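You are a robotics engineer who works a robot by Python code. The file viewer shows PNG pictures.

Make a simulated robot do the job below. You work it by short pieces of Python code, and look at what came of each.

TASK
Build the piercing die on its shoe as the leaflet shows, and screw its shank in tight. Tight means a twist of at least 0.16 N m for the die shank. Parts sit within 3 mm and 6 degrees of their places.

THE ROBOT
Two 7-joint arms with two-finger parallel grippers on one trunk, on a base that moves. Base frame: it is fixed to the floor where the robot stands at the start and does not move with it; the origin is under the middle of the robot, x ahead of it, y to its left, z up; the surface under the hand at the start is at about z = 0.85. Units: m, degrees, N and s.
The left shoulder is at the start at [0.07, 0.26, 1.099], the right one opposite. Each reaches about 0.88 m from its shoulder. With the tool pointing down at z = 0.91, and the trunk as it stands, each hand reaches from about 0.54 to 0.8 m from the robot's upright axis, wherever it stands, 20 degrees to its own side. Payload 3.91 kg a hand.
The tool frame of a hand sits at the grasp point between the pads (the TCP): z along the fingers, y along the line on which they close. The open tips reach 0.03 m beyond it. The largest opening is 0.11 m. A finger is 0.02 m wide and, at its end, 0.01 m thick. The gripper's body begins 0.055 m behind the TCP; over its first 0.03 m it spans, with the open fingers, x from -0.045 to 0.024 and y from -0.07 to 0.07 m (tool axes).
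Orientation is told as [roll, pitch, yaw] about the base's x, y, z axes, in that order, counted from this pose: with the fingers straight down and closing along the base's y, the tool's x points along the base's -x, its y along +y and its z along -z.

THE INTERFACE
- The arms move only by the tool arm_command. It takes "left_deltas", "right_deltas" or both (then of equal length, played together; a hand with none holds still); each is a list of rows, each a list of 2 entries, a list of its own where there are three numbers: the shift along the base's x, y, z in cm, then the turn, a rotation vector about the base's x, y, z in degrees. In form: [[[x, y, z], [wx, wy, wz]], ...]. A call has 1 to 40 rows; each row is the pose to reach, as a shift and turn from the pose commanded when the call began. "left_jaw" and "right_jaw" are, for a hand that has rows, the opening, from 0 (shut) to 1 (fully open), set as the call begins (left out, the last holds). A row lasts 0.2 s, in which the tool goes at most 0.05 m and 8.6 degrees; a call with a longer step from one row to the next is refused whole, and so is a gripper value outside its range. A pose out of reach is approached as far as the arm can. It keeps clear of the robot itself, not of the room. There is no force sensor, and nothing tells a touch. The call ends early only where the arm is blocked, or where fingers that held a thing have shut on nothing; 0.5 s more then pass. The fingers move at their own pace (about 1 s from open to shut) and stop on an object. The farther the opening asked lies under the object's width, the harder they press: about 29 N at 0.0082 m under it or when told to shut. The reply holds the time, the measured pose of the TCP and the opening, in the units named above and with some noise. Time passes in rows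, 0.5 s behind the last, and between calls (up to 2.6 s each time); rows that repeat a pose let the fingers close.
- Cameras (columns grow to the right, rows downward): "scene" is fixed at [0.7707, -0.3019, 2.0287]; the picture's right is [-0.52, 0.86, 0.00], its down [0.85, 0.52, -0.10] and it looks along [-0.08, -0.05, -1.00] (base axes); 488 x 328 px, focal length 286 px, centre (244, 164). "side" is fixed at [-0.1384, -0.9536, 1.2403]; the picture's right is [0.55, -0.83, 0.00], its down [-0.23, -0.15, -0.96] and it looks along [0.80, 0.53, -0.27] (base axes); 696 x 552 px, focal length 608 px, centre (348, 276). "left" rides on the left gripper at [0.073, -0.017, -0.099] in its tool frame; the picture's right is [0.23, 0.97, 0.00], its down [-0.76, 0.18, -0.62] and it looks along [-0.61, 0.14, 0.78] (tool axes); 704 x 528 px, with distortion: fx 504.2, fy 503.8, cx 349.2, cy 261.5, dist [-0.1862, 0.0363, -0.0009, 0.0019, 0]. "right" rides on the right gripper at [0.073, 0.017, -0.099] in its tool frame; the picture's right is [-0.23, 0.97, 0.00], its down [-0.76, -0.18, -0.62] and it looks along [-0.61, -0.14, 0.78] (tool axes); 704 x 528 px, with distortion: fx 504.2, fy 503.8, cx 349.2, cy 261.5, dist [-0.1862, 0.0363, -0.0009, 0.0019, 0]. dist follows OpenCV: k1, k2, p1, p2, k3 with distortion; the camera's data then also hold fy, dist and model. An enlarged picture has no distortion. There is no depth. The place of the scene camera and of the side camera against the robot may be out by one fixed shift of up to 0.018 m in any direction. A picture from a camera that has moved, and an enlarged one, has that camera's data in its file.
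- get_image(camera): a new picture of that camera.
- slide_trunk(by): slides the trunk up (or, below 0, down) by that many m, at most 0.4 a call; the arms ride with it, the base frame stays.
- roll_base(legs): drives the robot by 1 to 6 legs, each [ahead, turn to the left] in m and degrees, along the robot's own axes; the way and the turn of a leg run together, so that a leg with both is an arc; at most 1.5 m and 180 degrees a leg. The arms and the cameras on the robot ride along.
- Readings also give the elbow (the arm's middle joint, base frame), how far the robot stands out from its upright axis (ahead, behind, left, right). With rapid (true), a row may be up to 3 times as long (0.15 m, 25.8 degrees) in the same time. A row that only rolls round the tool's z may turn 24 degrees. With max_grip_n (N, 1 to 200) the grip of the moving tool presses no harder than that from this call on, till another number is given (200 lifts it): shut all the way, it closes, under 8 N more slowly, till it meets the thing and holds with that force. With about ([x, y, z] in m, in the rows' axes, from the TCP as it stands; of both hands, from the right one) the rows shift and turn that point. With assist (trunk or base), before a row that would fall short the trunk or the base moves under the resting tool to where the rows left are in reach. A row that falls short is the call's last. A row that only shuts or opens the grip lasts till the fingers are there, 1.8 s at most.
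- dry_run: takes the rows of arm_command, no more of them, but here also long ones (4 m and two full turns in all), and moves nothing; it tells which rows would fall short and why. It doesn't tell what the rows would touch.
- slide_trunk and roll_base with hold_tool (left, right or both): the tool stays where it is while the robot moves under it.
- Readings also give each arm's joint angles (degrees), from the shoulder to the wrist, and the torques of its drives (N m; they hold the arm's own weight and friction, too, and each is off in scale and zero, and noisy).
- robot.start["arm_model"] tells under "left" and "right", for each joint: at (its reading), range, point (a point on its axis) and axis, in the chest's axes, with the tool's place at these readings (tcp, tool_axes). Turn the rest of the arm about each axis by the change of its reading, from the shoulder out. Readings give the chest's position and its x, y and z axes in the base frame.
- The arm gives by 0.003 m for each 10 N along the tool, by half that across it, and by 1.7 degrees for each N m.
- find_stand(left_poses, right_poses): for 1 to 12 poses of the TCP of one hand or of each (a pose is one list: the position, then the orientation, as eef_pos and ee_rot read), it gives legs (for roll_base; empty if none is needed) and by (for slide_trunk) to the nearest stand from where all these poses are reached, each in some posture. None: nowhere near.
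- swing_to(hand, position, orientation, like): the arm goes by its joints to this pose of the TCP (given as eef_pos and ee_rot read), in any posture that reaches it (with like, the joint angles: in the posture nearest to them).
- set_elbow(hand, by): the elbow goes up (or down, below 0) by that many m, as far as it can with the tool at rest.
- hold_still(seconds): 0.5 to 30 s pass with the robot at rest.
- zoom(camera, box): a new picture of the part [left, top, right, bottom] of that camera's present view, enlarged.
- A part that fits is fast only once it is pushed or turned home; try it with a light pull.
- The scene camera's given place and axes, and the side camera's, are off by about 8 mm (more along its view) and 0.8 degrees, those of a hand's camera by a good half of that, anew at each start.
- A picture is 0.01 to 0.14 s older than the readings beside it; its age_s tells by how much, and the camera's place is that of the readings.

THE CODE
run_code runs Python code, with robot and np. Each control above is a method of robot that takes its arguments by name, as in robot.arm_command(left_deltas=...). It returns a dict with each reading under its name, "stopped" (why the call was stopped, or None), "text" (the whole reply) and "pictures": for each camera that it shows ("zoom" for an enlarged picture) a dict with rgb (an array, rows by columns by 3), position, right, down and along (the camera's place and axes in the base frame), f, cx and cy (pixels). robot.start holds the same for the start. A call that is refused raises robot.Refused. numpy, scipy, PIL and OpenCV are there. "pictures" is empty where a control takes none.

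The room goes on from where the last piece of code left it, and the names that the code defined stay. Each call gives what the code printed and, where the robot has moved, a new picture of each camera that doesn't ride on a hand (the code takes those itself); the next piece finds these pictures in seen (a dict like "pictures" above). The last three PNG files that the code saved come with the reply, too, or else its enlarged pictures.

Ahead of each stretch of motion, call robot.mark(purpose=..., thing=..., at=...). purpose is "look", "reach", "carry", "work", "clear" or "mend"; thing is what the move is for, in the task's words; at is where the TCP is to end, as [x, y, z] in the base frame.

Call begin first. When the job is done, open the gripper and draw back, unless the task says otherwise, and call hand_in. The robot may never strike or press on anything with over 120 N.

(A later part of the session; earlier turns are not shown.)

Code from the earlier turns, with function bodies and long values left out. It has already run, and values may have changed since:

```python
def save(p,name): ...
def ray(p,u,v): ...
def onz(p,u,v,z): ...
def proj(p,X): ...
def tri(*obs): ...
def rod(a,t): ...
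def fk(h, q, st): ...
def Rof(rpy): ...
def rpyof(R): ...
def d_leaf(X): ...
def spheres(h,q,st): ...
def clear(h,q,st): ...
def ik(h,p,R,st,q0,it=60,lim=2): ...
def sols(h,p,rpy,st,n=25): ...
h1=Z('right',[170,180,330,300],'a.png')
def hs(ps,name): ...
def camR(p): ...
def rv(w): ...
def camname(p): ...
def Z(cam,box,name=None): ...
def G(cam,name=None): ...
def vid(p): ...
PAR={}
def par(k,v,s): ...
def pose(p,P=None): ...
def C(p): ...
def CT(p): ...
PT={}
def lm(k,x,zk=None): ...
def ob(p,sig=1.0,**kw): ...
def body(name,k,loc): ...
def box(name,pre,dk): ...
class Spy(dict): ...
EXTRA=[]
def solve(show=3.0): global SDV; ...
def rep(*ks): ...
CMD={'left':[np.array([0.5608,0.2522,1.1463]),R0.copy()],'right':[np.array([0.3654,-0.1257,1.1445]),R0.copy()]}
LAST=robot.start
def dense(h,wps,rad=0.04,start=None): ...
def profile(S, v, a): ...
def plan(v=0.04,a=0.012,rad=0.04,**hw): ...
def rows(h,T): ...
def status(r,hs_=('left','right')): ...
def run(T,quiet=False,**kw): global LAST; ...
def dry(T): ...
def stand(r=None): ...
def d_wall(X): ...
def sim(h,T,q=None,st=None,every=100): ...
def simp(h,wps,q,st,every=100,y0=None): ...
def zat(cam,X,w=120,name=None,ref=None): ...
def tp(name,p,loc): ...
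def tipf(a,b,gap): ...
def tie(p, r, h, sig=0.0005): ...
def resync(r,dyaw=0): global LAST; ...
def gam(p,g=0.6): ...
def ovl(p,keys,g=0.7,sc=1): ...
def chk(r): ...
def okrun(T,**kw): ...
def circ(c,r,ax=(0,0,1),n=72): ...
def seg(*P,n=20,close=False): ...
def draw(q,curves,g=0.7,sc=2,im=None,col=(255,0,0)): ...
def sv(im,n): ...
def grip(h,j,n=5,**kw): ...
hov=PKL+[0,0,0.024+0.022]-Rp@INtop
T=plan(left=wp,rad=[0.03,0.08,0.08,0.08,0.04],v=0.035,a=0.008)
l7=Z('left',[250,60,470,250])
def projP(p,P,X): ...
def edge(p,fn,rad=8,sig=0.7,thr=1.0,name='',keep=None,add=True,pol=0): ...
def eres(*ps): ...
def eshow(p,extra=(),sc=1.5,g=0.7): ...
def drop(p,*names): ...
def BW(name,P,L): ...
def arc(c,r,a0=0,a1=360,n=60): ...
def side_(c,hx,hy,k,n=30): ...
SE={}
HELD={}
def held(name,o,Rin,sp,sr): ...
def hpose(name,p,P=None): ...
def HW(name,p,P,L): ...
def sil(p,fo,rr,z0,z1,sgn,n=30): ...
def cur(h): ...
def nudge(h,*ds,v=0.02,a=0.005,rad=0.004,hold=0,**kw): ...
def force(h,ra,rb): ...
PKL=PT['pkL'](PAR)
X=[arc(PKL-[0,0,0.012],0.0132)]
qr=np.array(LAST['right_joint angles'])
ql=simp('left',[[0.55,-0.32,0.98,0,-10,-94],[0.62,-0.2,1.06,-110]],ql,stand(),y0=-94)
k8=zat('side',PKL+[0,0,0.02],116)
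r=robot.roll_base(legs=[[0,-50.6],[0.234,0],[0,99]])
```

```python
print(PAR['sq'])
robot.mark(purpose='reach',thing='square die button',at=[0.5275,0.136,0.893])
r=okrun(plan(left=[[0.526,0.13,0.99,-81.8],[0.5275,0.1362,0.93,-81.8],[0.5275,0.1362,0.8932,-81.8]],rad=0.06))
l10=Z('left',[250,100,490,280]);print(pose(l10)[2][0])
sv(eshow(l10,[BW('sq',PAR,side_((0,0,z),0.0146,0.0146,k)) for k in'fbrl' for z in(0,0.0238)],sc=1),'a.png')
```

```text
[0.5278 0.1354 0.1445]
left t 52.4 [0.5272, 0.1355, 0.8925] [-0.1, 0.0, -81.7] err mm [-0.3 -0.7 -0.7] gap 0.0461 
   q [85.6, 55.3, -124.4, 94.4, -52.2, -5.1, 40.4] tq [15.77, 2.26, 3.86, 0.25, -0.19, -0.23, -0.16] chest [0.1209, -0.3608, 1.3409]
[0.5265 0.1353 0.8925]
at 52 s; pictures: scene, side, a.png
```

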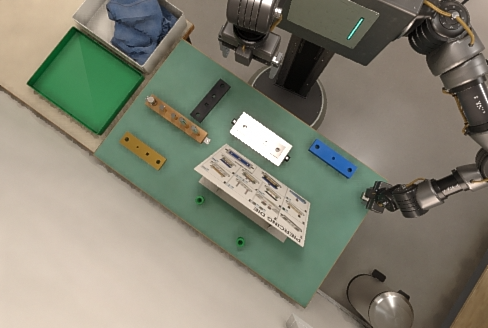

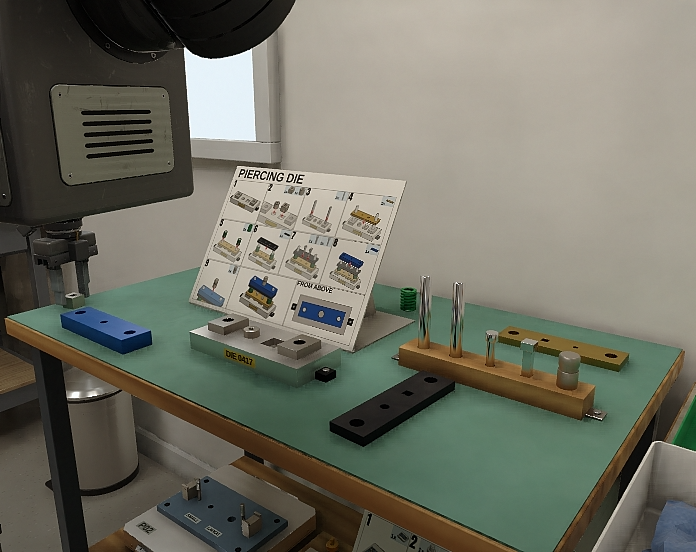

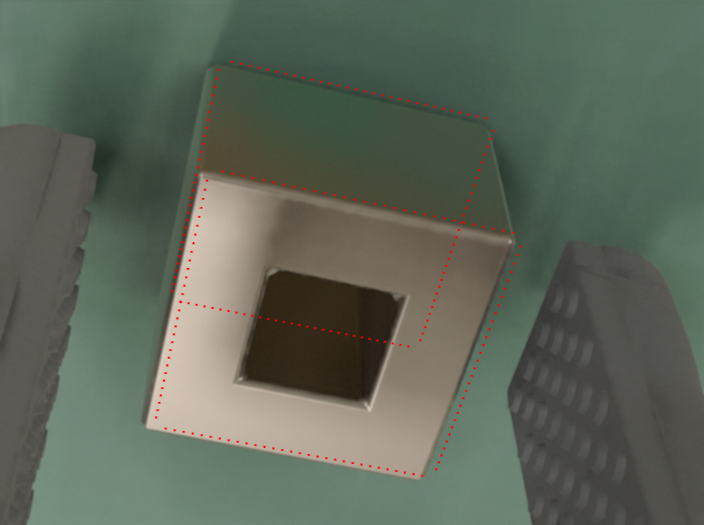

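```python
r=grip('left',0)
assert 0.025<r['left_finger_gap']<0.0296
l11=Z('left',[250,100,490,280]);tie(l11,r,'left');t,R=pose(l11)[2]
PKR=PT['pkR'](PAR);SY=np.degrees(PAR['shoe'][2])
hov=PKR+[0,0,0.0433+0.006]
robot.mark(purpose='carry',thing='square die button',at=(hov-[0,0,0.018]).round(4).tolist())
T=plan(left=[[0.5275,0.136,0.99,-81.8],[hov[0],hov[1],1.0,SY-90],np.r_[hov,SY-90]],rad=0.05,a=0.008);sim('left',T['left'])
r=okrun(T)
g=G('left','a.png')
```

```text
left t 54.0 [0.5268, 0.1356, 0.892] [-0.1, 0.0, -81.7] err mm [-0.7 -0.6 -1.2] gap 0.0298 
   q [85.5, 55.4, -124.3, 94.4, -52.2, -5.2, 40.4] tq [16.07, 1.69, 3.44, 0.41, -0.41, -0.08, -0.16] chest [0.1209, -0.361, 1.3409]
Traceback (most recent call last):
  File "code45", line 3, in <module>
    assert 0.025<r['left_finger_gap']<0.0296
           ^^^^^^^^^^^^^^^^^^^^^^^^^^^^^^^^^
AssertionError
at 54 s; pictures: scene, side
```

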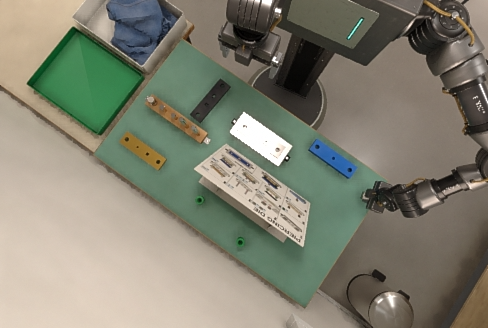

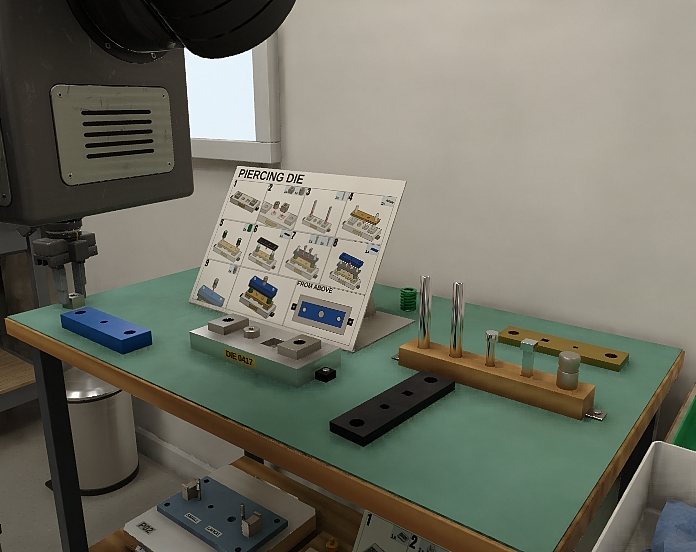

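```python
l11=Z('left',[250,100,490,280]);tie(l11,r,'left');rg0=r
PKR=PT['pkR'](PAR);SY=np.degrees(PAR['shoe'][2])
hov=PKR+[0,0,0.0433+0.006]
robot.mark(purpose='carry',thing='square die button',at=(hov-[0,0,0.018]).round(4).tolist())
r=nudge('left',[0,0,8],v=0.004,a=0.002);print(force('left',rg0,r))
l12=Z('left',[250,100,490,280]);hs([gam(l11),gam(l12)],'a.png');e6=zat('side',[0.526,0.136,0.88],116,'c.png')
```

```text
left t 55.3 [0.5284, 0.1366, 0.9003] [0.1, -0.2, -81.6] err mm [ 0.9  0.4 -0.9] gap 0.0298 
   q [86.6, 55.9, -124.0, 95.3, -53.4, -5.0, 40.7] tq [16.45, 1.14, 4.01, 0.18, -0.16, -0.1, -0.18] chest [0.1209, -0.3608, 1.3409]
[-1.   0.3 -0.1]
at 55 s; pictures: scene, side, a.png, c.png
```

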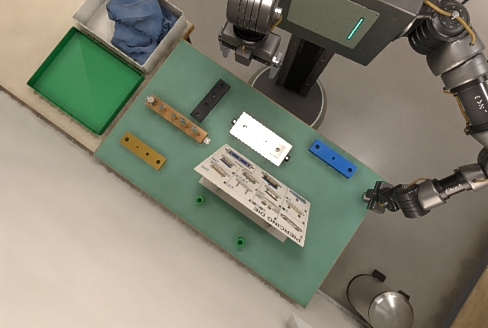

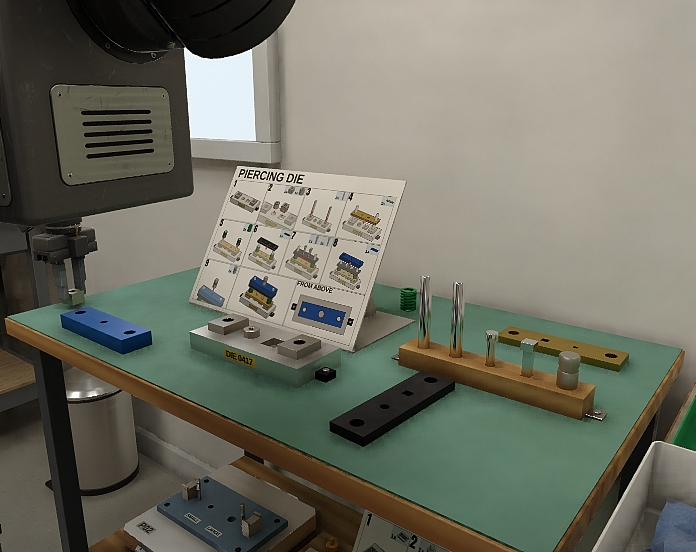

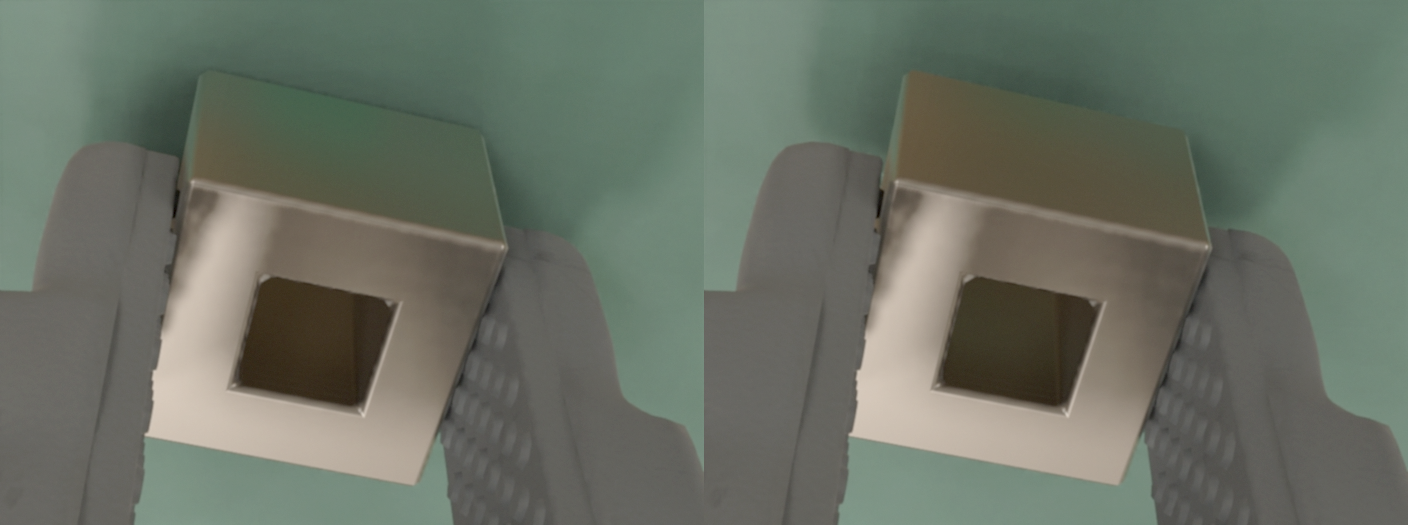

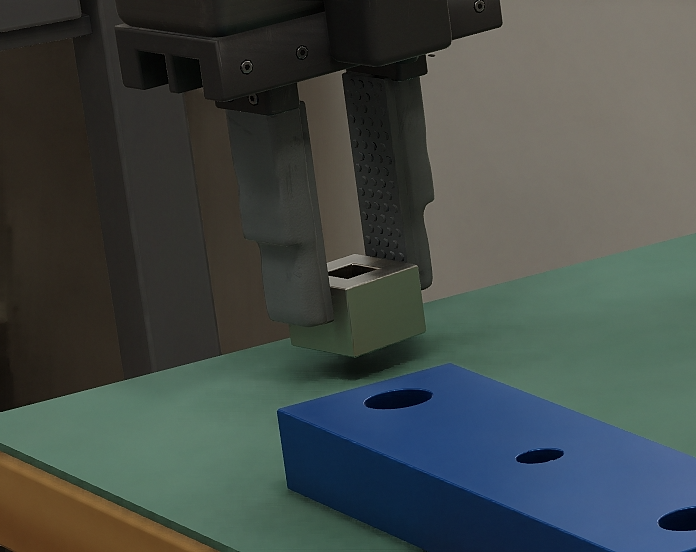

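```python
T=plan(left=[[0.53,0.13,0.965,-81.8],[0.56,-0.1,0.975,-88],[hov[0],hov[1],0.975,SY-90],np.r_[hov,SY-90]],rad=[0.04,0.1,0.025],a=0.007,v=0.035);sim('left',T['left'])
r=okrun(T)
g=G('left','a.png')
t,R=pose(l11)[2];top=np.mean([onz(C(l11),u,v,PAR['zt'][0]+0.0239) for u,v in((193,183),(503,248),(416,484),(142,435))],0)
held('hsq',R.T@(top-t),Rof([0,0,-90]).T,[.0005,.0002,.0005],[.002,.004,0.002]);print(HELD['hsq'][0])
m1=Z('left',[240,60,500,290]);m2=Z('left',[100,0,650,400]);k9=zat('side',PKR+[0,0,0.02],116);tie(m1,r,'left')
X=[HW('hsq',m1,PAR,side_((0,0,z),w,w,k)) for k in'fbrl' for z,w in((0,0.0145),(-0.0235,0.015))]+[SE['pk'+k](PAR) for k in'fbrl']
hs([eshow(m1,X,sc=1),eshow(m2,[SE['sh'+k](PAR) for k in'fbrl'],sc=1)],'b.png');sv(eshow(k9,X,sc=1.5),'c.png')
```

```text
end [  84  -11 -114   86  -67   -5   87] margins [ 76  12  23  33  14 108  81] clear [0.063 0.385] elbow [ 0.53 -0.16  1.29] bad []
left t 60.3 [0.5449, -0.3738, 0.9279] [0.1, -0.2, -94.4] err mm [-0.6 -0.8 -0. ] gap 0.0298 
   q [82.5, -11.0, -113.0, 85.4, -67.8, -5.8, 86.5] tq [20.41, 0.0, 4.74, 0.65, -0.27, -0.12, -0.13] chest [0.1228, -0.3609, 1.3442]
[-0.0012 -0.      0.0192]
at 60 s; pictures: scene, side, a.png, b.png, c.png
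```

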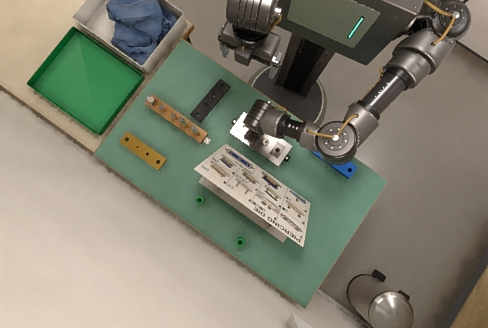

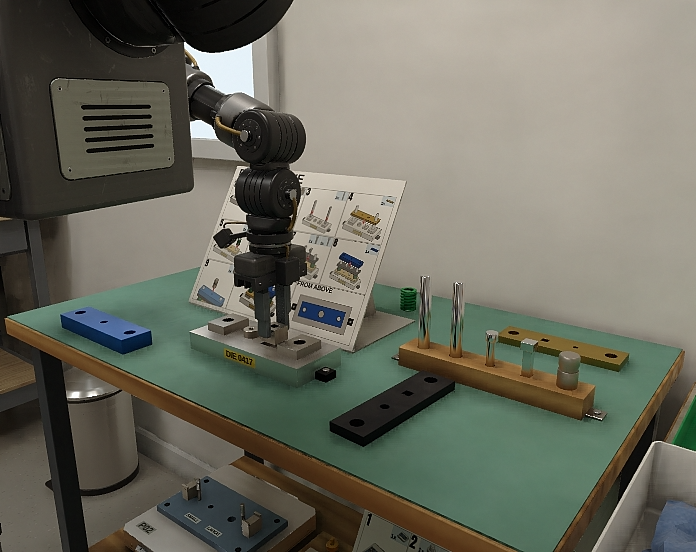

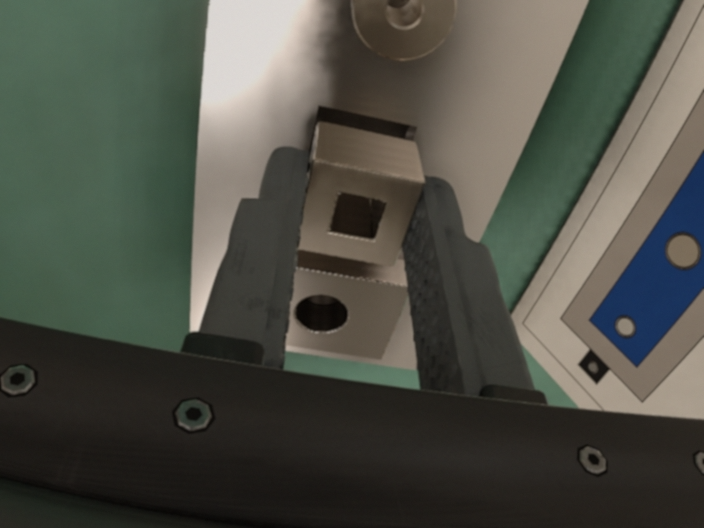

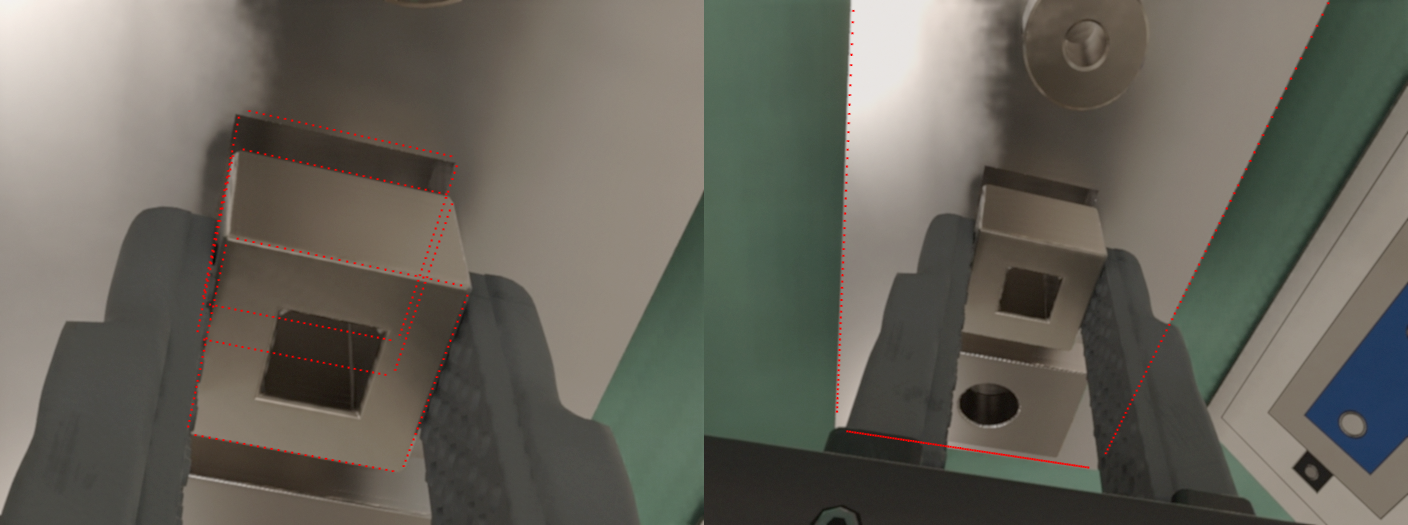

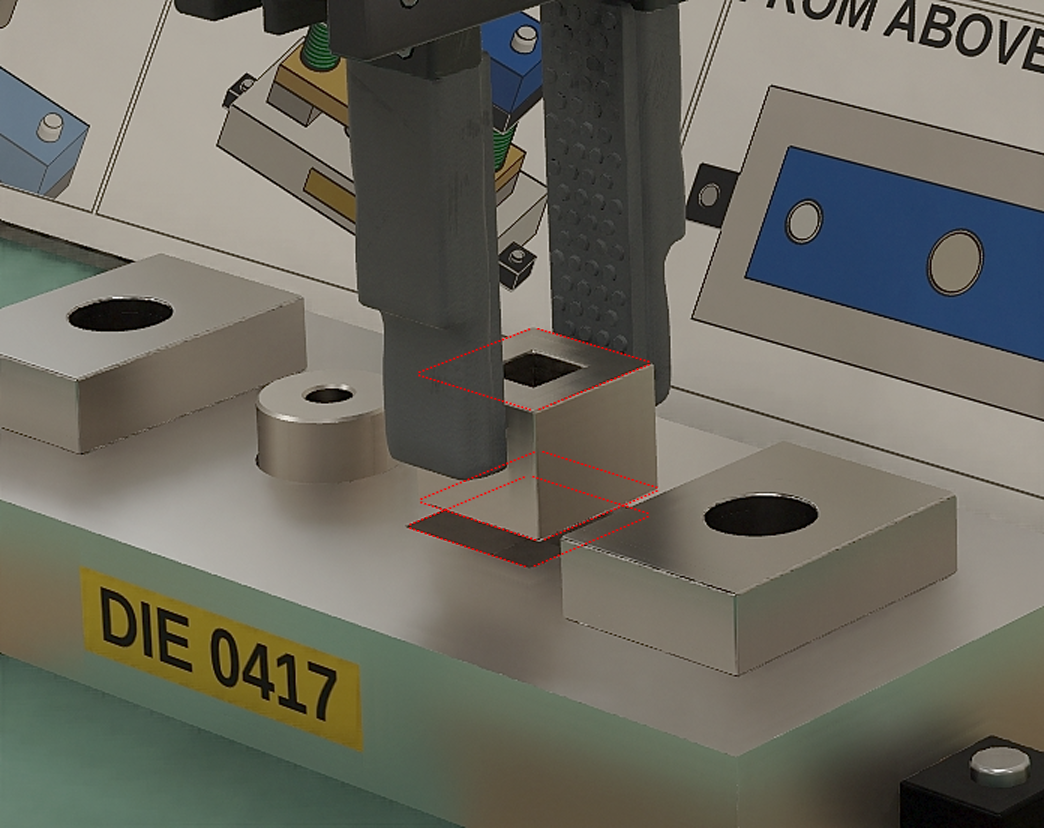

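```python
def ray_(a,b,n=30):return np.linspace(np.array(a,float),np.array(b,float),n)
def meas_sq(m1,m2,k9):
    edge(m1,SE['pkl'],6,name='pkl');edge(m2,SE['shf'],5,name='shf',keep=lambda u,v:v<400);edge(m2,SE['shb'],5,name='shb',keep=lambda u,v:v<310);edge(m2,SE['shr'],4,name='shr',keep=lambda u,v:(u>250)&(u<385))
    edge(m1,lambda P:HW('hsq',m1,P,side_((0,0,-0.0235),0.015,0.015,'l')),4,name='bl');edge(m1,lambda P:HW('hsq',m1,P,side_((0,0,-0.0001),0.0148,0.0148,'r')),4,name='tr',sig=1.5)
    edge(k9,lambda P:HW('hsq',m1,P,ray_((0.0148,-0.0148,-0.009),(0.0148,-0.0148,-0.021))),3,name='v')
    edge(k9,lambda P:HW('hsq',m1,P,ray_((-0.0149,-0.0149,-0.002),(-0.0149,-0.0149,-0.022))),3,name='v2',sig=1.5)
    edge(k9,lambda P:HW('hsq',m1,P,ray_((-0.0149,-0.014,-0.0237),(-0.0149,0.005,-0.0237))),3,name='bf')
    solve();eres(m1,m2,k9);rep('hsq',vid(m1))
    t,R=hpose('hsq',m1);d=(t-0.0239*R[:,2]-PT['pkR'](PAR))*1000;print('bottom-pocket',d,np.degrees(R[:2,2]),np.degrees(np.arctan2(R[1,0],R[0,0])-PAR['shoe'][2]));return d
d=meas_sq(m1,m2,k9)
hs([eshow(m1,sc=1),eshow(k9,sc=2)[325:850,450:1000]],'a.png')
```

```text
rms 6.49
  big 22 side pk_fl [-3.6  0.8]
[('pkl', 30, 2.9), ('shf', 55, 7.5), ('shb', 37, 3.0), ('shr', 57, 2.1), ('bl', 30, 1.4), ('tr', 30, 2.7), ('v', 30, 2.3), ('v2', 30, 2.9), ('bf', 30, 0.9)]
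hsq [-1.8  1.   4.3 -2.   1.7 -0.5] +- [0.2 0.2 0.3 2.  3.9 1.9]
v_0.5335_-0.3004_1.0254 [-0.8  3.5  3.3 -0.  -0.3  2.2] +- [0.2 0.2 0.2 0.8 0.8 0.8]
bottom-pocket [ 0.1445 -1.8215  5.5045] [-0.2637 -0.0296] 0.12202020576476658
at 60 s; pictures: a.png
```

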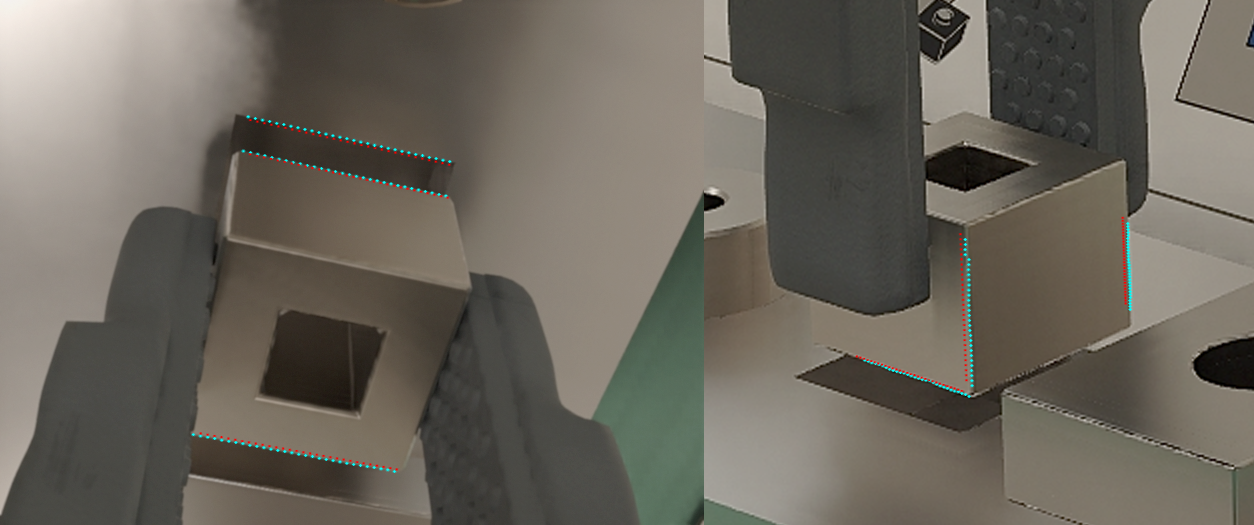

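```python
bad=[f for f in EXTRA if hasattr(f,'sg') and np.sqrt(np.mean(f(PAR)**2))*f.sg>15];print([f.name for f in bad])
EXTRA[:]=[f for f in EXTRA if f not in bad]
solve();eres(m1,m2,k9);rep('hsq',vid(m1))
t,R=hpose('hsq',m1);d=(t-0.0239*R[:,2]-PT['pkR'](PAR))*1000;print('bottom-pocket',d,np.degrees(R[:2,2]),np.degrees(np.arctan2(R[1,0],R[0,0])-PAR['shoe'][2]))
```

```text
['sr', 'bot']
rms 0.37
[('pkl', 30, 0.1), ('shf', 55, 0.7), ('shb', 37, 0.4), ('shr', 57, 0.2), ('bl', 30, 0.5), ('tr', 30, 1.9), ('v', 30, 0.3), ('v2', 30, 0.5), ('bf', 30, 0.4)]
hsq [-0.1 -0.  -0.1  0.1 -1.  -0. ] +- [0.2 0.2 0.4 2.  3.9 1.9]
v_0.5335_-0.3004_1.0254 [ 0.3  0.7  0.  -0.5  0.1  0.4] +- [0.2 0.2 0.2 0.8 0.8 0.8]
bottom-pocket [-0.0183 -2.2624  5.1407] [-0.1094  0.1414] -0.054781328899828285
at 60 s; pictures: none, as the robot has not moved
```

```python
r=nudge('left',[0,2.26,-3.4]);r0=r
m1=Z('left',[240,60,500,290]);m2=Z('left',[100,0,650,400]);k9=zat('side',PKR+[0,0,0.02],116);tie(m1,r,'left');solve()
d=meas_sq(m1,m2,k9)
hs([eshow(m1,sc=1),eshow(k9,sc=2)[325:850,450:1000]],'a.png')
```

```text
left t 61.0 [0.546, -0.3712, 0.9244] [0.1, -0.2, -94.4] err mm [ 0.5 -0.4 -0.1] gap 0.0298 
   q [82.2, -10.7, -113.3, 85.4, -67.6, -6.1, 86.2] tq [19.88, -0.11, 4.61, 0.66, -0.16, -0.2, -0.16] chest [0.1228, -0.3607, 1.3442]
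rms 0.37
rms 0.34
[('pkl', 30, 0.2), ('shf', 54, 0.5), ('shb', 37, 0.6), ('shr', 56, 0.3), ('bl', 30, 0.3), ('tr', 30, 1.7), ('v', 29, 0.3), ('v2', 30, 0.5), ('bf', 30, 0.3)]
hsq [-0.2 -0.  -0.1  0.2 -1.5 -0.1] +- [0.2 0.1 0.3 2.  3.8 1.9]
v_0.5343_-0.2968_1.0238 [-0.2 -0.2 -0.9 -0.6  0.4 -0.2] +- [0.2 0.2 0.2 0.8 0.8 0.8]
bottom-pocket [0.2261 0.3779 2.4748] [-0.067   0.1868] -0.010771843273024445
at 61 s; pictures: scene, side, a.png
```

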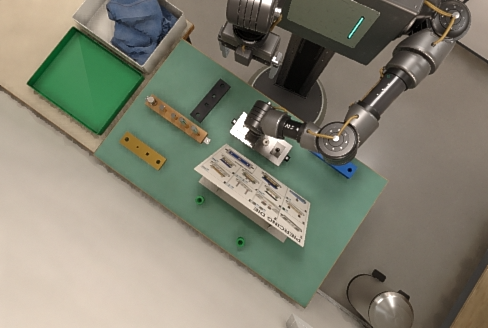

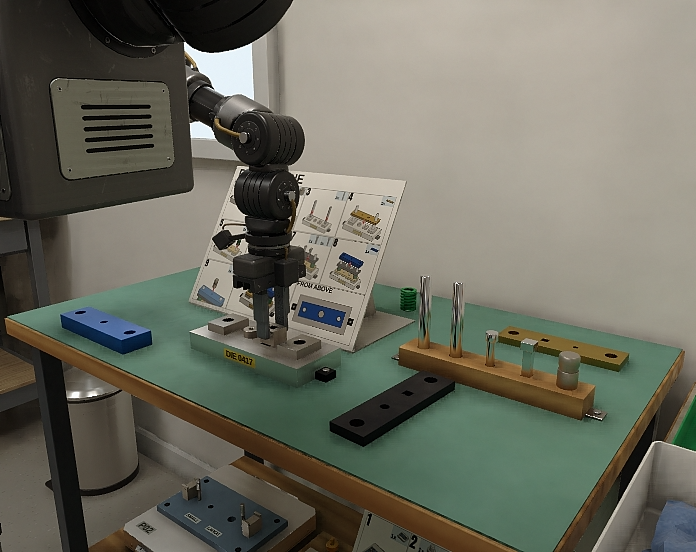

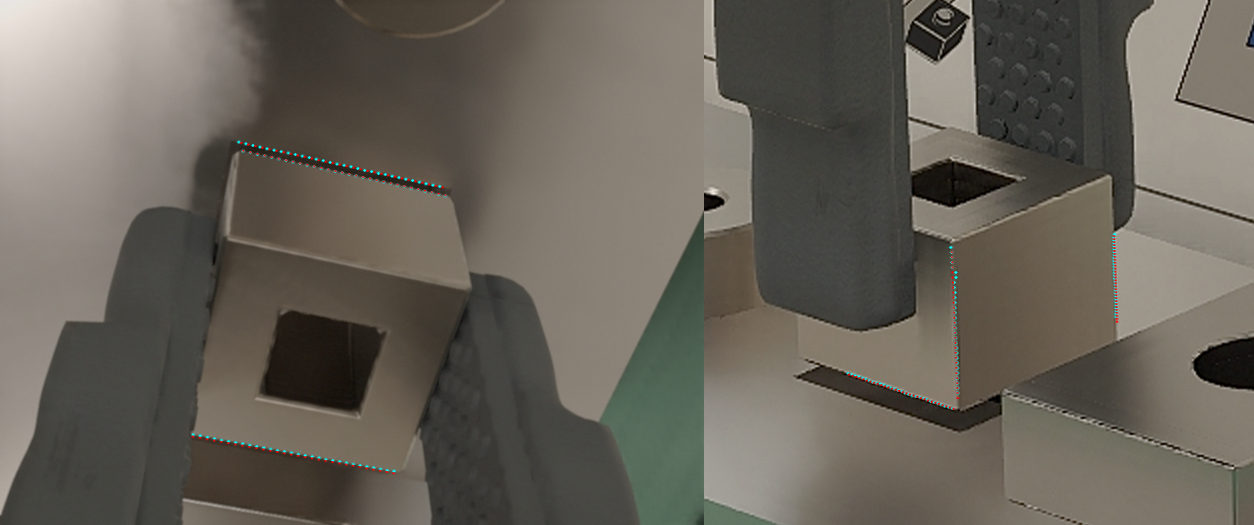

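```python
r=nudge('left',[-0.23,-0.38,-1.2],[-0.23,-0.38,-6.5],v=0.002,a=0.002,rad=0.0005);F=force('left',r0,r);print(F)
if F[2]<4:
    robot.mark(purpose='work',thing='square die button',at=(CMD['left'][0]-[0,0,0.008]).round(4).tolist())
    r=nudge('left',[0,0,-8-9],v=0.004,a=0.003);print(force('left',r0,r))
k10=zat('side',PKR+[0,0,0.02],116);m4=Z('left',[240,60,500,290])
SQT=[BW('shoe',PAR,side_((0,-0.025,PAR['shd'][2]+0.0119),0.0146,0.0146,k)) for k in'fbrl']
hs([gam(m4),eshow(k10,SQT,sc=2)[325:850,450:1000]],'a.png')
```

```text
left t 61.9 [0.5458, -0.372, 0.9178] [0.1, -0.2, -94.4] err mm [ 0.5 -0.9 -0.2] gap 0.0298 
   q [81.5, -11.0, -113.7, 84.6, -67.2, -6.4, 85.7] tq [19.76, -0.52, 4.62, 0.31, -0.03, -0.16, -0.19] chest [0.1227, -0.3609, 1.3442]
[-0.1  0.5  0.6]
left t 63.4 [0.5462, -0.3725, 0.9103] [0.0, -0.1, -94.4] err mm [ 0.9 -1.4  9.3] gap 0.0298 
   q [81.6, -11.6, -115.5, 83.3, -65.5, -5.4, 85.2] tq [11.22, -0.24, 1.56, 0.31, 1.0, -0.24, -0.11] chest [0.1196, -0.3619, 1.3422]
[-0.3  4.4 22.4]
at 63 s; pictures: scene, side, a.png
```

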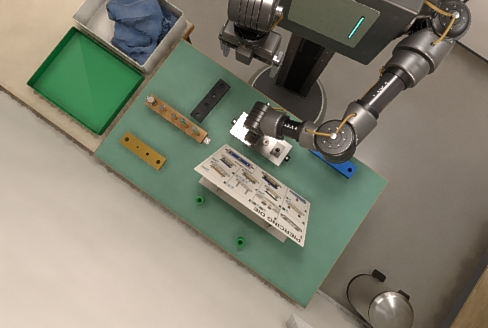

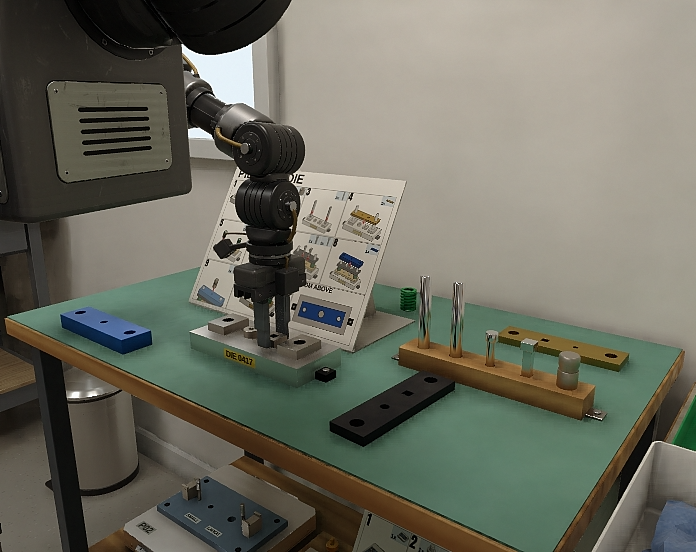

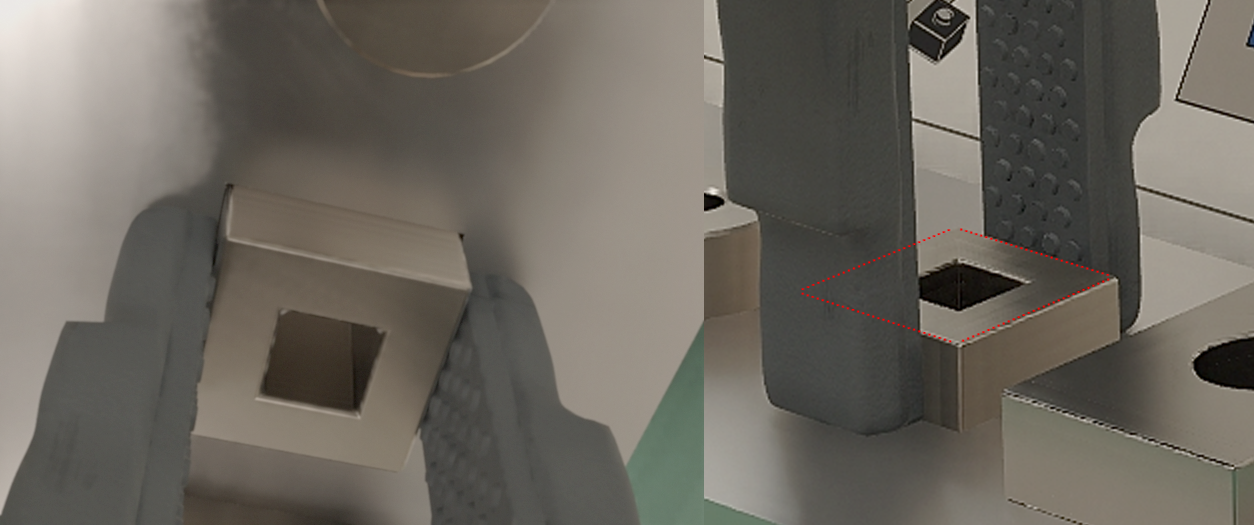

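```python
r=nudge('left',[0,0,10.3],v=0.005,a=0.004);print(force('left',r0,r))
k10=zat('side',PKR+[0,0,0.02],116);sv(eshow(k10,SQT,sc=2)[325:850,450:1000],'a.png')
P1=PT['pil1'](PAR);P2=PT['pil2'](PAR);print(P1,P2)
```

```text
left t 64.3 [0.5457, -0.3725, 0.9106] [0.1, -0.1, -94.4] err mm [ 0.4 -1.4 -0.7] gap 0.0298 
   q [81.7, -11.5, -115.3, 84.2, -65.8, -6.0, 85.9] tq [19.83, -1.14, 5.1, 0.74, 0.27, -0.16, -0.13] chest [0.1217, -0.3611, 1.3415]
[0.2 1.6 0.1]
[ 0.6606 -0.5775  0.9938] [ 0.6562 -0.6326  0.9938]
at 64 s; pictures: scene, side, a.png
```

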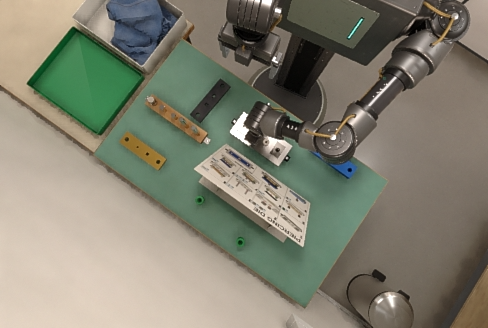

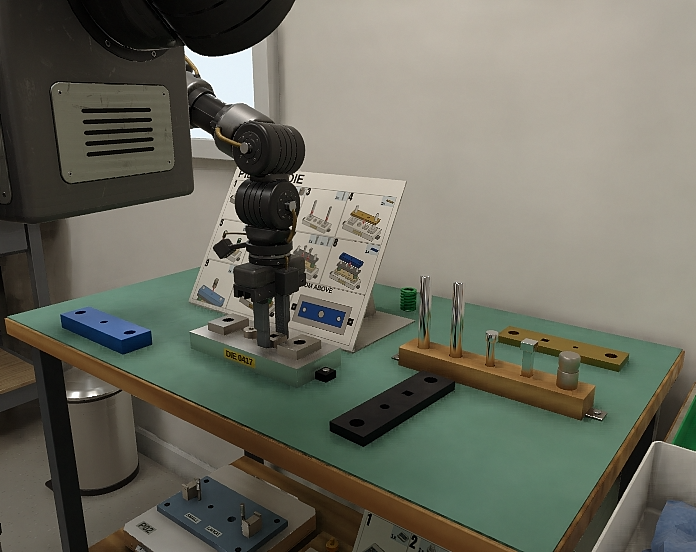

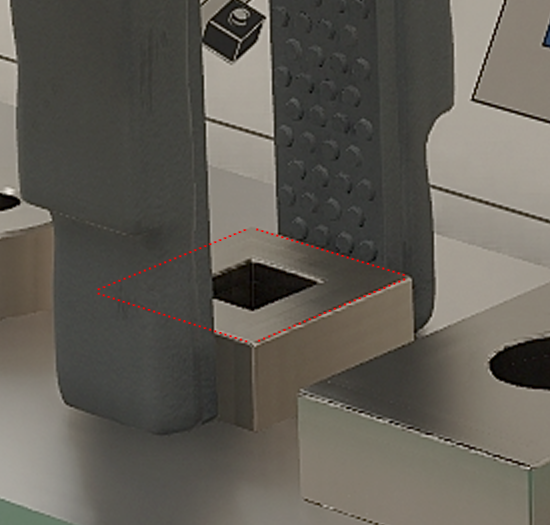

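```python
r=nudge('left',[0,0,2],v=0.005,a=0.004);print(force('left',r0,r))
k10=zat('side',PKR+[0,0,0.02],116);sv(eshow(k10,SQT,sc=2)[325:850,450:1000],'a.png')
```

```text
left t 65.0 [0.5454, -0.3706, 0.9124] [0.1, -0.1, -94.4] err mm [ 0.1  0.5 -0.9] gap 0.0298 
   q [81.8, -11.4, -115.1, 84.4, -65.8, -5.9, 86.0] tq [20.7, -0.36, 5.0, 0.47, -0.08, -0.1, -0.18] chest [0.1215, -0.3613, 1.3419]
[ 0.1  0.2 -1.9]
at 65 s; pictures: scene, side, a.png
```

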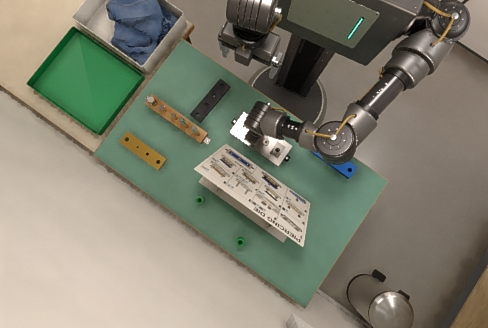

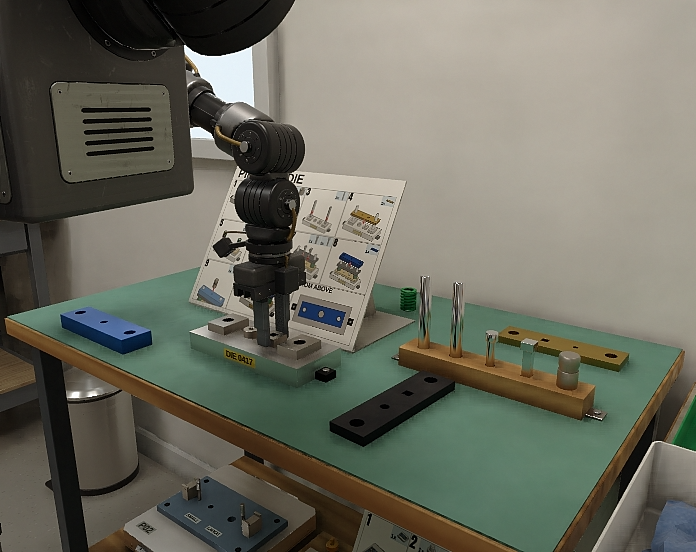

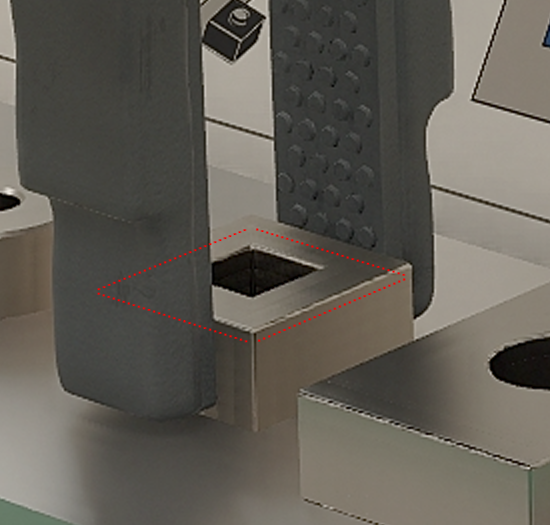

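```python
r=nudge('left',[0,0,-3],v=0.005,a=0.005,quiet=True)
robot.mark(purpose='clear',thing='square die button',at=[0.52,0.08,1.08])
r=grip('left',0.45,n=1,quiet=True);print(r['left_finger_gap'])
r=okrun(plan(left=[[0.546,-0.37,1.0,-94],[0.56,-0.1,1.06,-85],[0.52,0.08,1.08,-75]],a=0.01,rad=[0.04,0.1]))
robot.mark(purpose='reach',thing='guide pillar',at=[0.6606,-0.5775,0.975])
T=plan(right=[[0.655,-0.575,1.10,SY-90],[P1[0],P1[1],1.03,SY-90],[P1[0],P1[1],0.975,SY-90]],rad=0.05);sim('right',T['right'])
r=okrun(T,right_jaw=0.4)
g=G('right','a.png');print(pose(g)[2][0])
n1=Z('right',[200,40,500,370]);k11=zat('side',P1-[0,0,0.05],140)
X=[arc(P1,0.008),arc(np.r_[P1[:2],PAR['zrack']],0.0095)]
hs([eshow(n1,X,sc=1),eshow(k11,X,sc=1)[:525]],'b.png')
```

```text
0.0498
left t 70.3 [0.521, 0.0781, 1.0791] [-0.4, 0.0, -75.3] err mm [ 1.  -1.9 -0.9] gap 0.0499 
   q [110.3, 57.2, -118.9, 117.2, -74.8, 4.6, 66.6] tq [15.96, -3.05, 4.47, -0.4, -0.35, -0.17, -0.15] chest [0.1211, -0.3616, 1.3408]
  end [  91   34 -114   99  -67   -2 -106] margins [30 45 33 22  0 65  1] clear [0.054 0.264] elbow [ 0.56 -0.77  1.34] bad []
right t 74.8 [0.6616, -0.5757, 0.9751] [0.0, 0.0, -94.4] err mm [1.  1.8 0.1] gap 0.044 
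   q [97.0, 31.6, -125.4, 100.1, -57.8, 0.7, -102.9] tq [18.07, -1.76, 7.29, -0.62, 0.02, -0.09, -0.03] chest [0.1216, -0.3614, 1.3434]
[ 0.6595 -0.5756  0.9736]
at 75 s; pictures: scene, side, a.png, b.png
```

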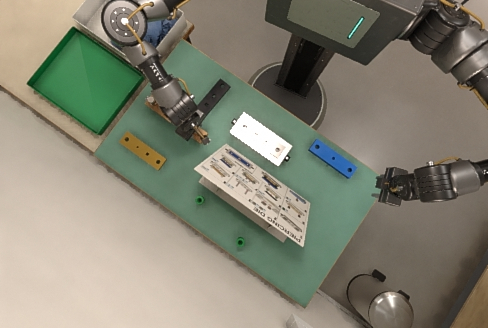

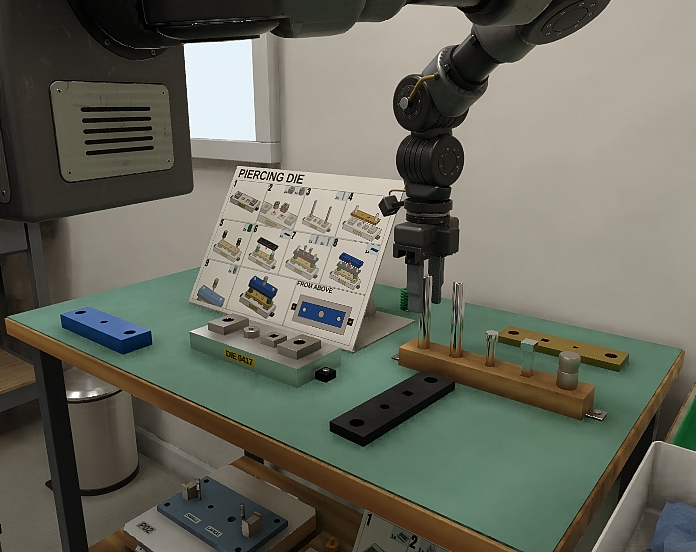

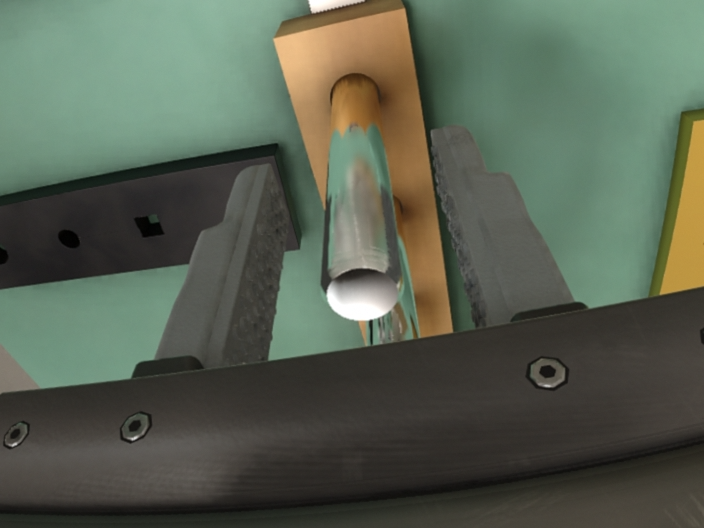

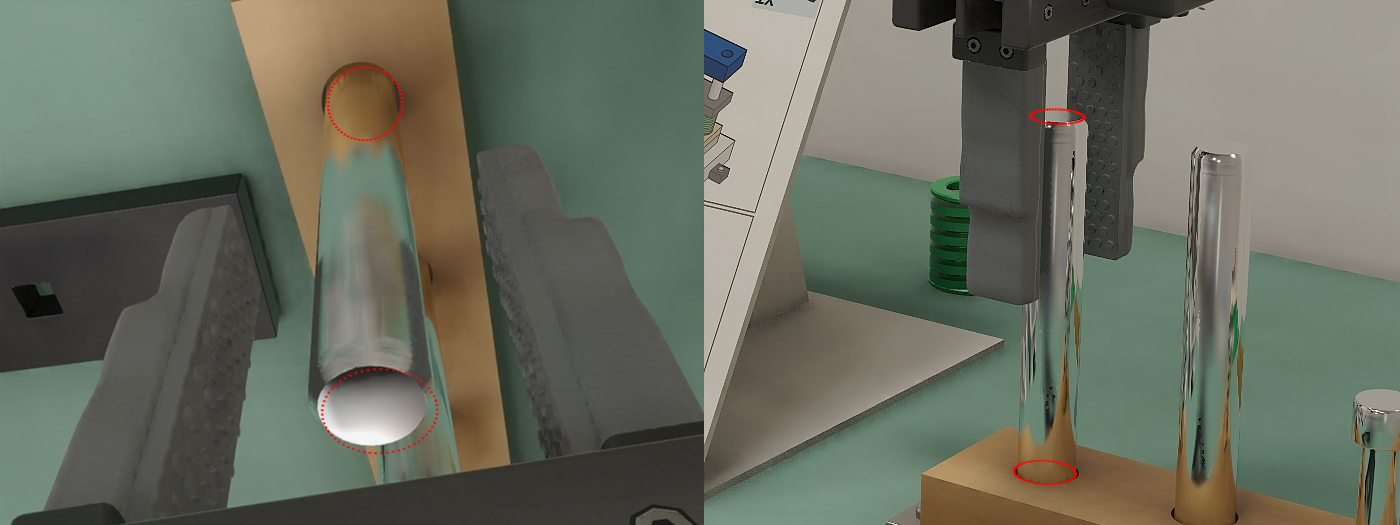

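```python
ob(n1,2,pil1=(371.5,406));tie(n1,r,'right');ob(g,1,rack_fl=(274,38),gold_fl=(693,120),blk_br=(274,153))
PT['pil1b']=lambda P:np.r_[P['p_pil1'],P['zrack']];ob(n1,2,pil1b=(362,101))
solve();rep('c_right','p_pil1','zpil',vid(n1));t,R=pose(n1)[2];print(R.T@(PT['pil1'](PAR)-t))
r=grip('right',0);rg0=r
n2=Z('right',[200,40,500,370]);k12=zat('side',P1-[0,0,0.05],140);tie(n2,r,'right')
hs([gam(n2),gam(k12)[:525]],'b.png')
HL=PT['holeL'](PAR);HR=PT['holeR'](PAR)
T=plan(right=[[P1[0],P1[1],1.06,SY-90],[HL[0],HL[1],1.065,SY-90],[HL[0],HL[1],1.035,SY-90]],rad=0.03,a=0.007);dry(T);sim('right',T['right'])
dry(plan(right=[[P1[0],P1[1],1.06,SY-90],[HL[0],HL[1],1.065,SY-90],[HL[0],HL[1],0.96,SY-90]],rad=0.03,a=0.007))
```

```text
rms 0.36
c_right [-3.4  2.2  2.8 -6.3 10.2 -3.8] +- [0.2 0.3 0.4 1.  1.1 0.8]
p_pil1 [ 660.7 -577.3] +- [0.3 0.4]
zpil [993.7] +- [0.5]
v_0.6821_-0.5042_1.0723 [ 1.  -0.4  1.  -1.1 -0.5 -0.2] +- [0.3 0.3 0.3 0.8 0.8 0.8]
[-0.0011  0.0003 -0.0191]
right t 76.3 [0.6605, -0.5763, 0.9757] [0.0, 0.0, -94.4] err mm [-0.1  1.2  0.7] gap 0.0176 
   q [97.1, 31.6, -125.4, 100.0, -57.9, 0.7, -102.9] tq [17.72, -1.23, 7.11, -0.73, 0.05, -0.03, -0.09] chest [0.1216, -0.3612, 1.3434]
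16 rows: every row is in reach
  end [  99   -9 -112   94  -66    8  -66] margins [ 64  14  22  35  17 105  69] clear [0.054 0.264] elbow [ 0.57 -0.49  1.39] bad []
18 rows: every row is in reach
at 76 s; pictures: scene, side, b.png
```

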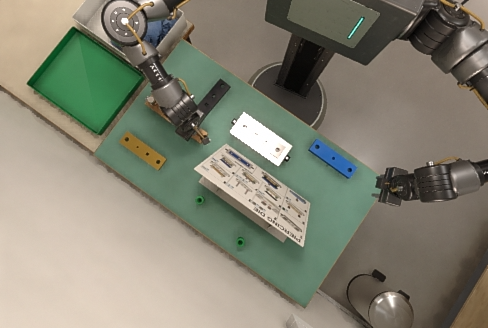

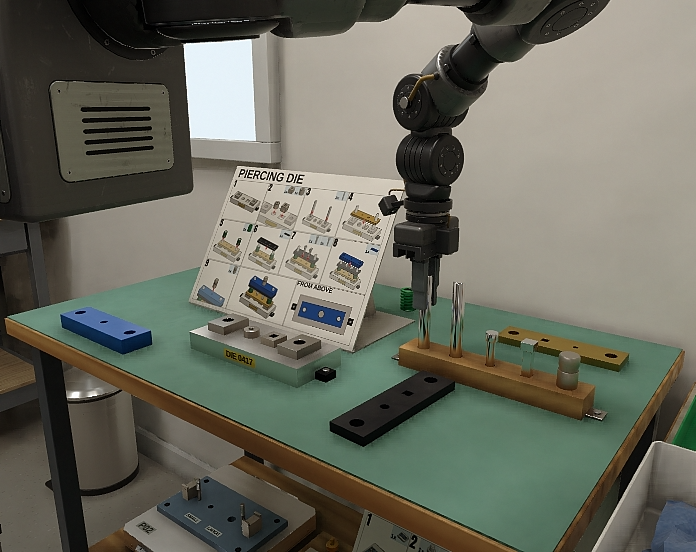

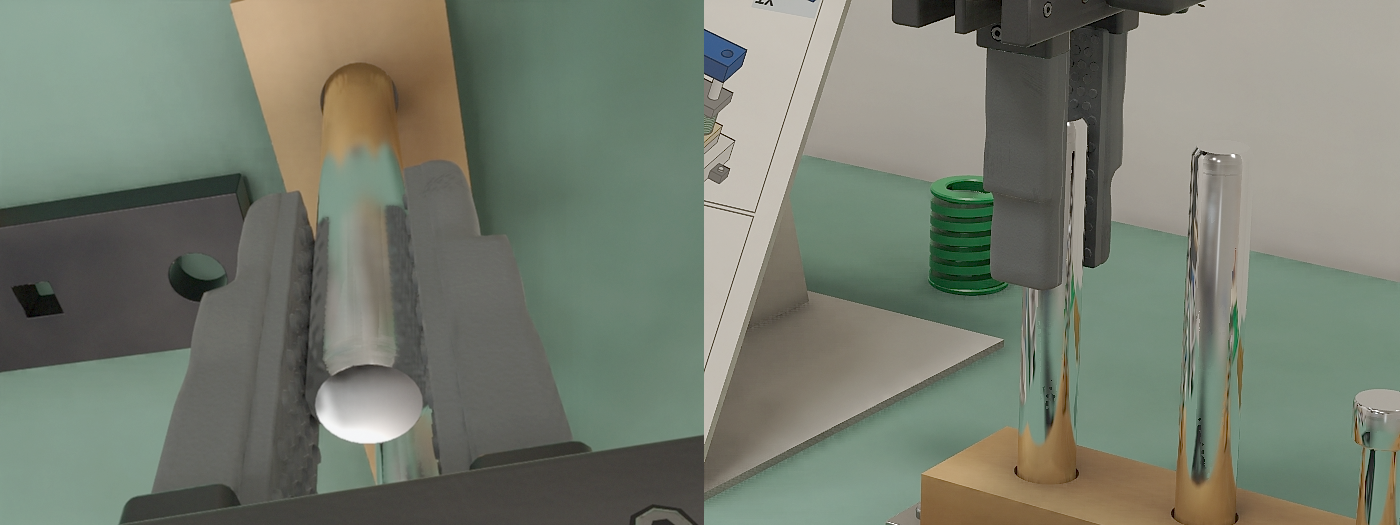

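```python
robot.mark(purpose='carry',thing='guide pillar',at=[round(HL[0],4),round(HL[1],4),0.98])
T=plan(right=[[P1[0],P1[1],1.065,SY-90],[HL[0],HL[1],1.07,SY-90],[HL[0],HL[1],1.027,SY-90]],rad=0.03,a=0.007)
r=okrun(T)
g=G('right')
t,R=pose(n2)[2];top=onz(C(n2),369,403,PAR['zpil'][0]);bot=onz(C(n2),360,101,PAR['zrack'][0]);ax=(top-bot)/np.linalg.norm(top-bot);print(R.T@(top-t),R.T@ax)
held('hp1',R.T@(top-t),Rof([0,0,-90]).T,[.0005,.0003,.0005],[.002,.01,1e-5])
n3=Z('right',[270,15,450,150]);n4=Z('right',[150,0,600,340]);k13=zat('side',HL+[0,0,0.03],116);tie(n3,r,'right')
X=[HW('hp1',n3,PAR,arc((0,0,-0.1385),0.009)),arc(HL,0.0093)]
hs([eshow(n3,X,sc=1),eshow(n4,[SE['sh'+k](PAR) for k in'fbrl']+[HW('hp1',n3,PAR,arc((0,0,0),0.0075))],sc=1)],'b.png');sv(eshow(k13,X,sc=1.5),'c.png')
```

```text
right t 80.1 [0.553, -0.2672, 1.0266] [-0.1, 0.0, -94.4] err mm [-0.4  1.  -0.4] gap 0.0176 
   q [98.5, -9.5, -112.2, 93.5, -65.9, 7.0, -66.8] tq [18.0, 0.26, 7.94, -1.56, -0.01, 0.05, -0.11] chest [0.1228, -0.3612, 1.3403]
[-0.0012 -0.0001 -0.0184] [ 0.0016 -0.0029 -1.    ]
at 80 s; pictures: scene, side, b.png, c.png
```

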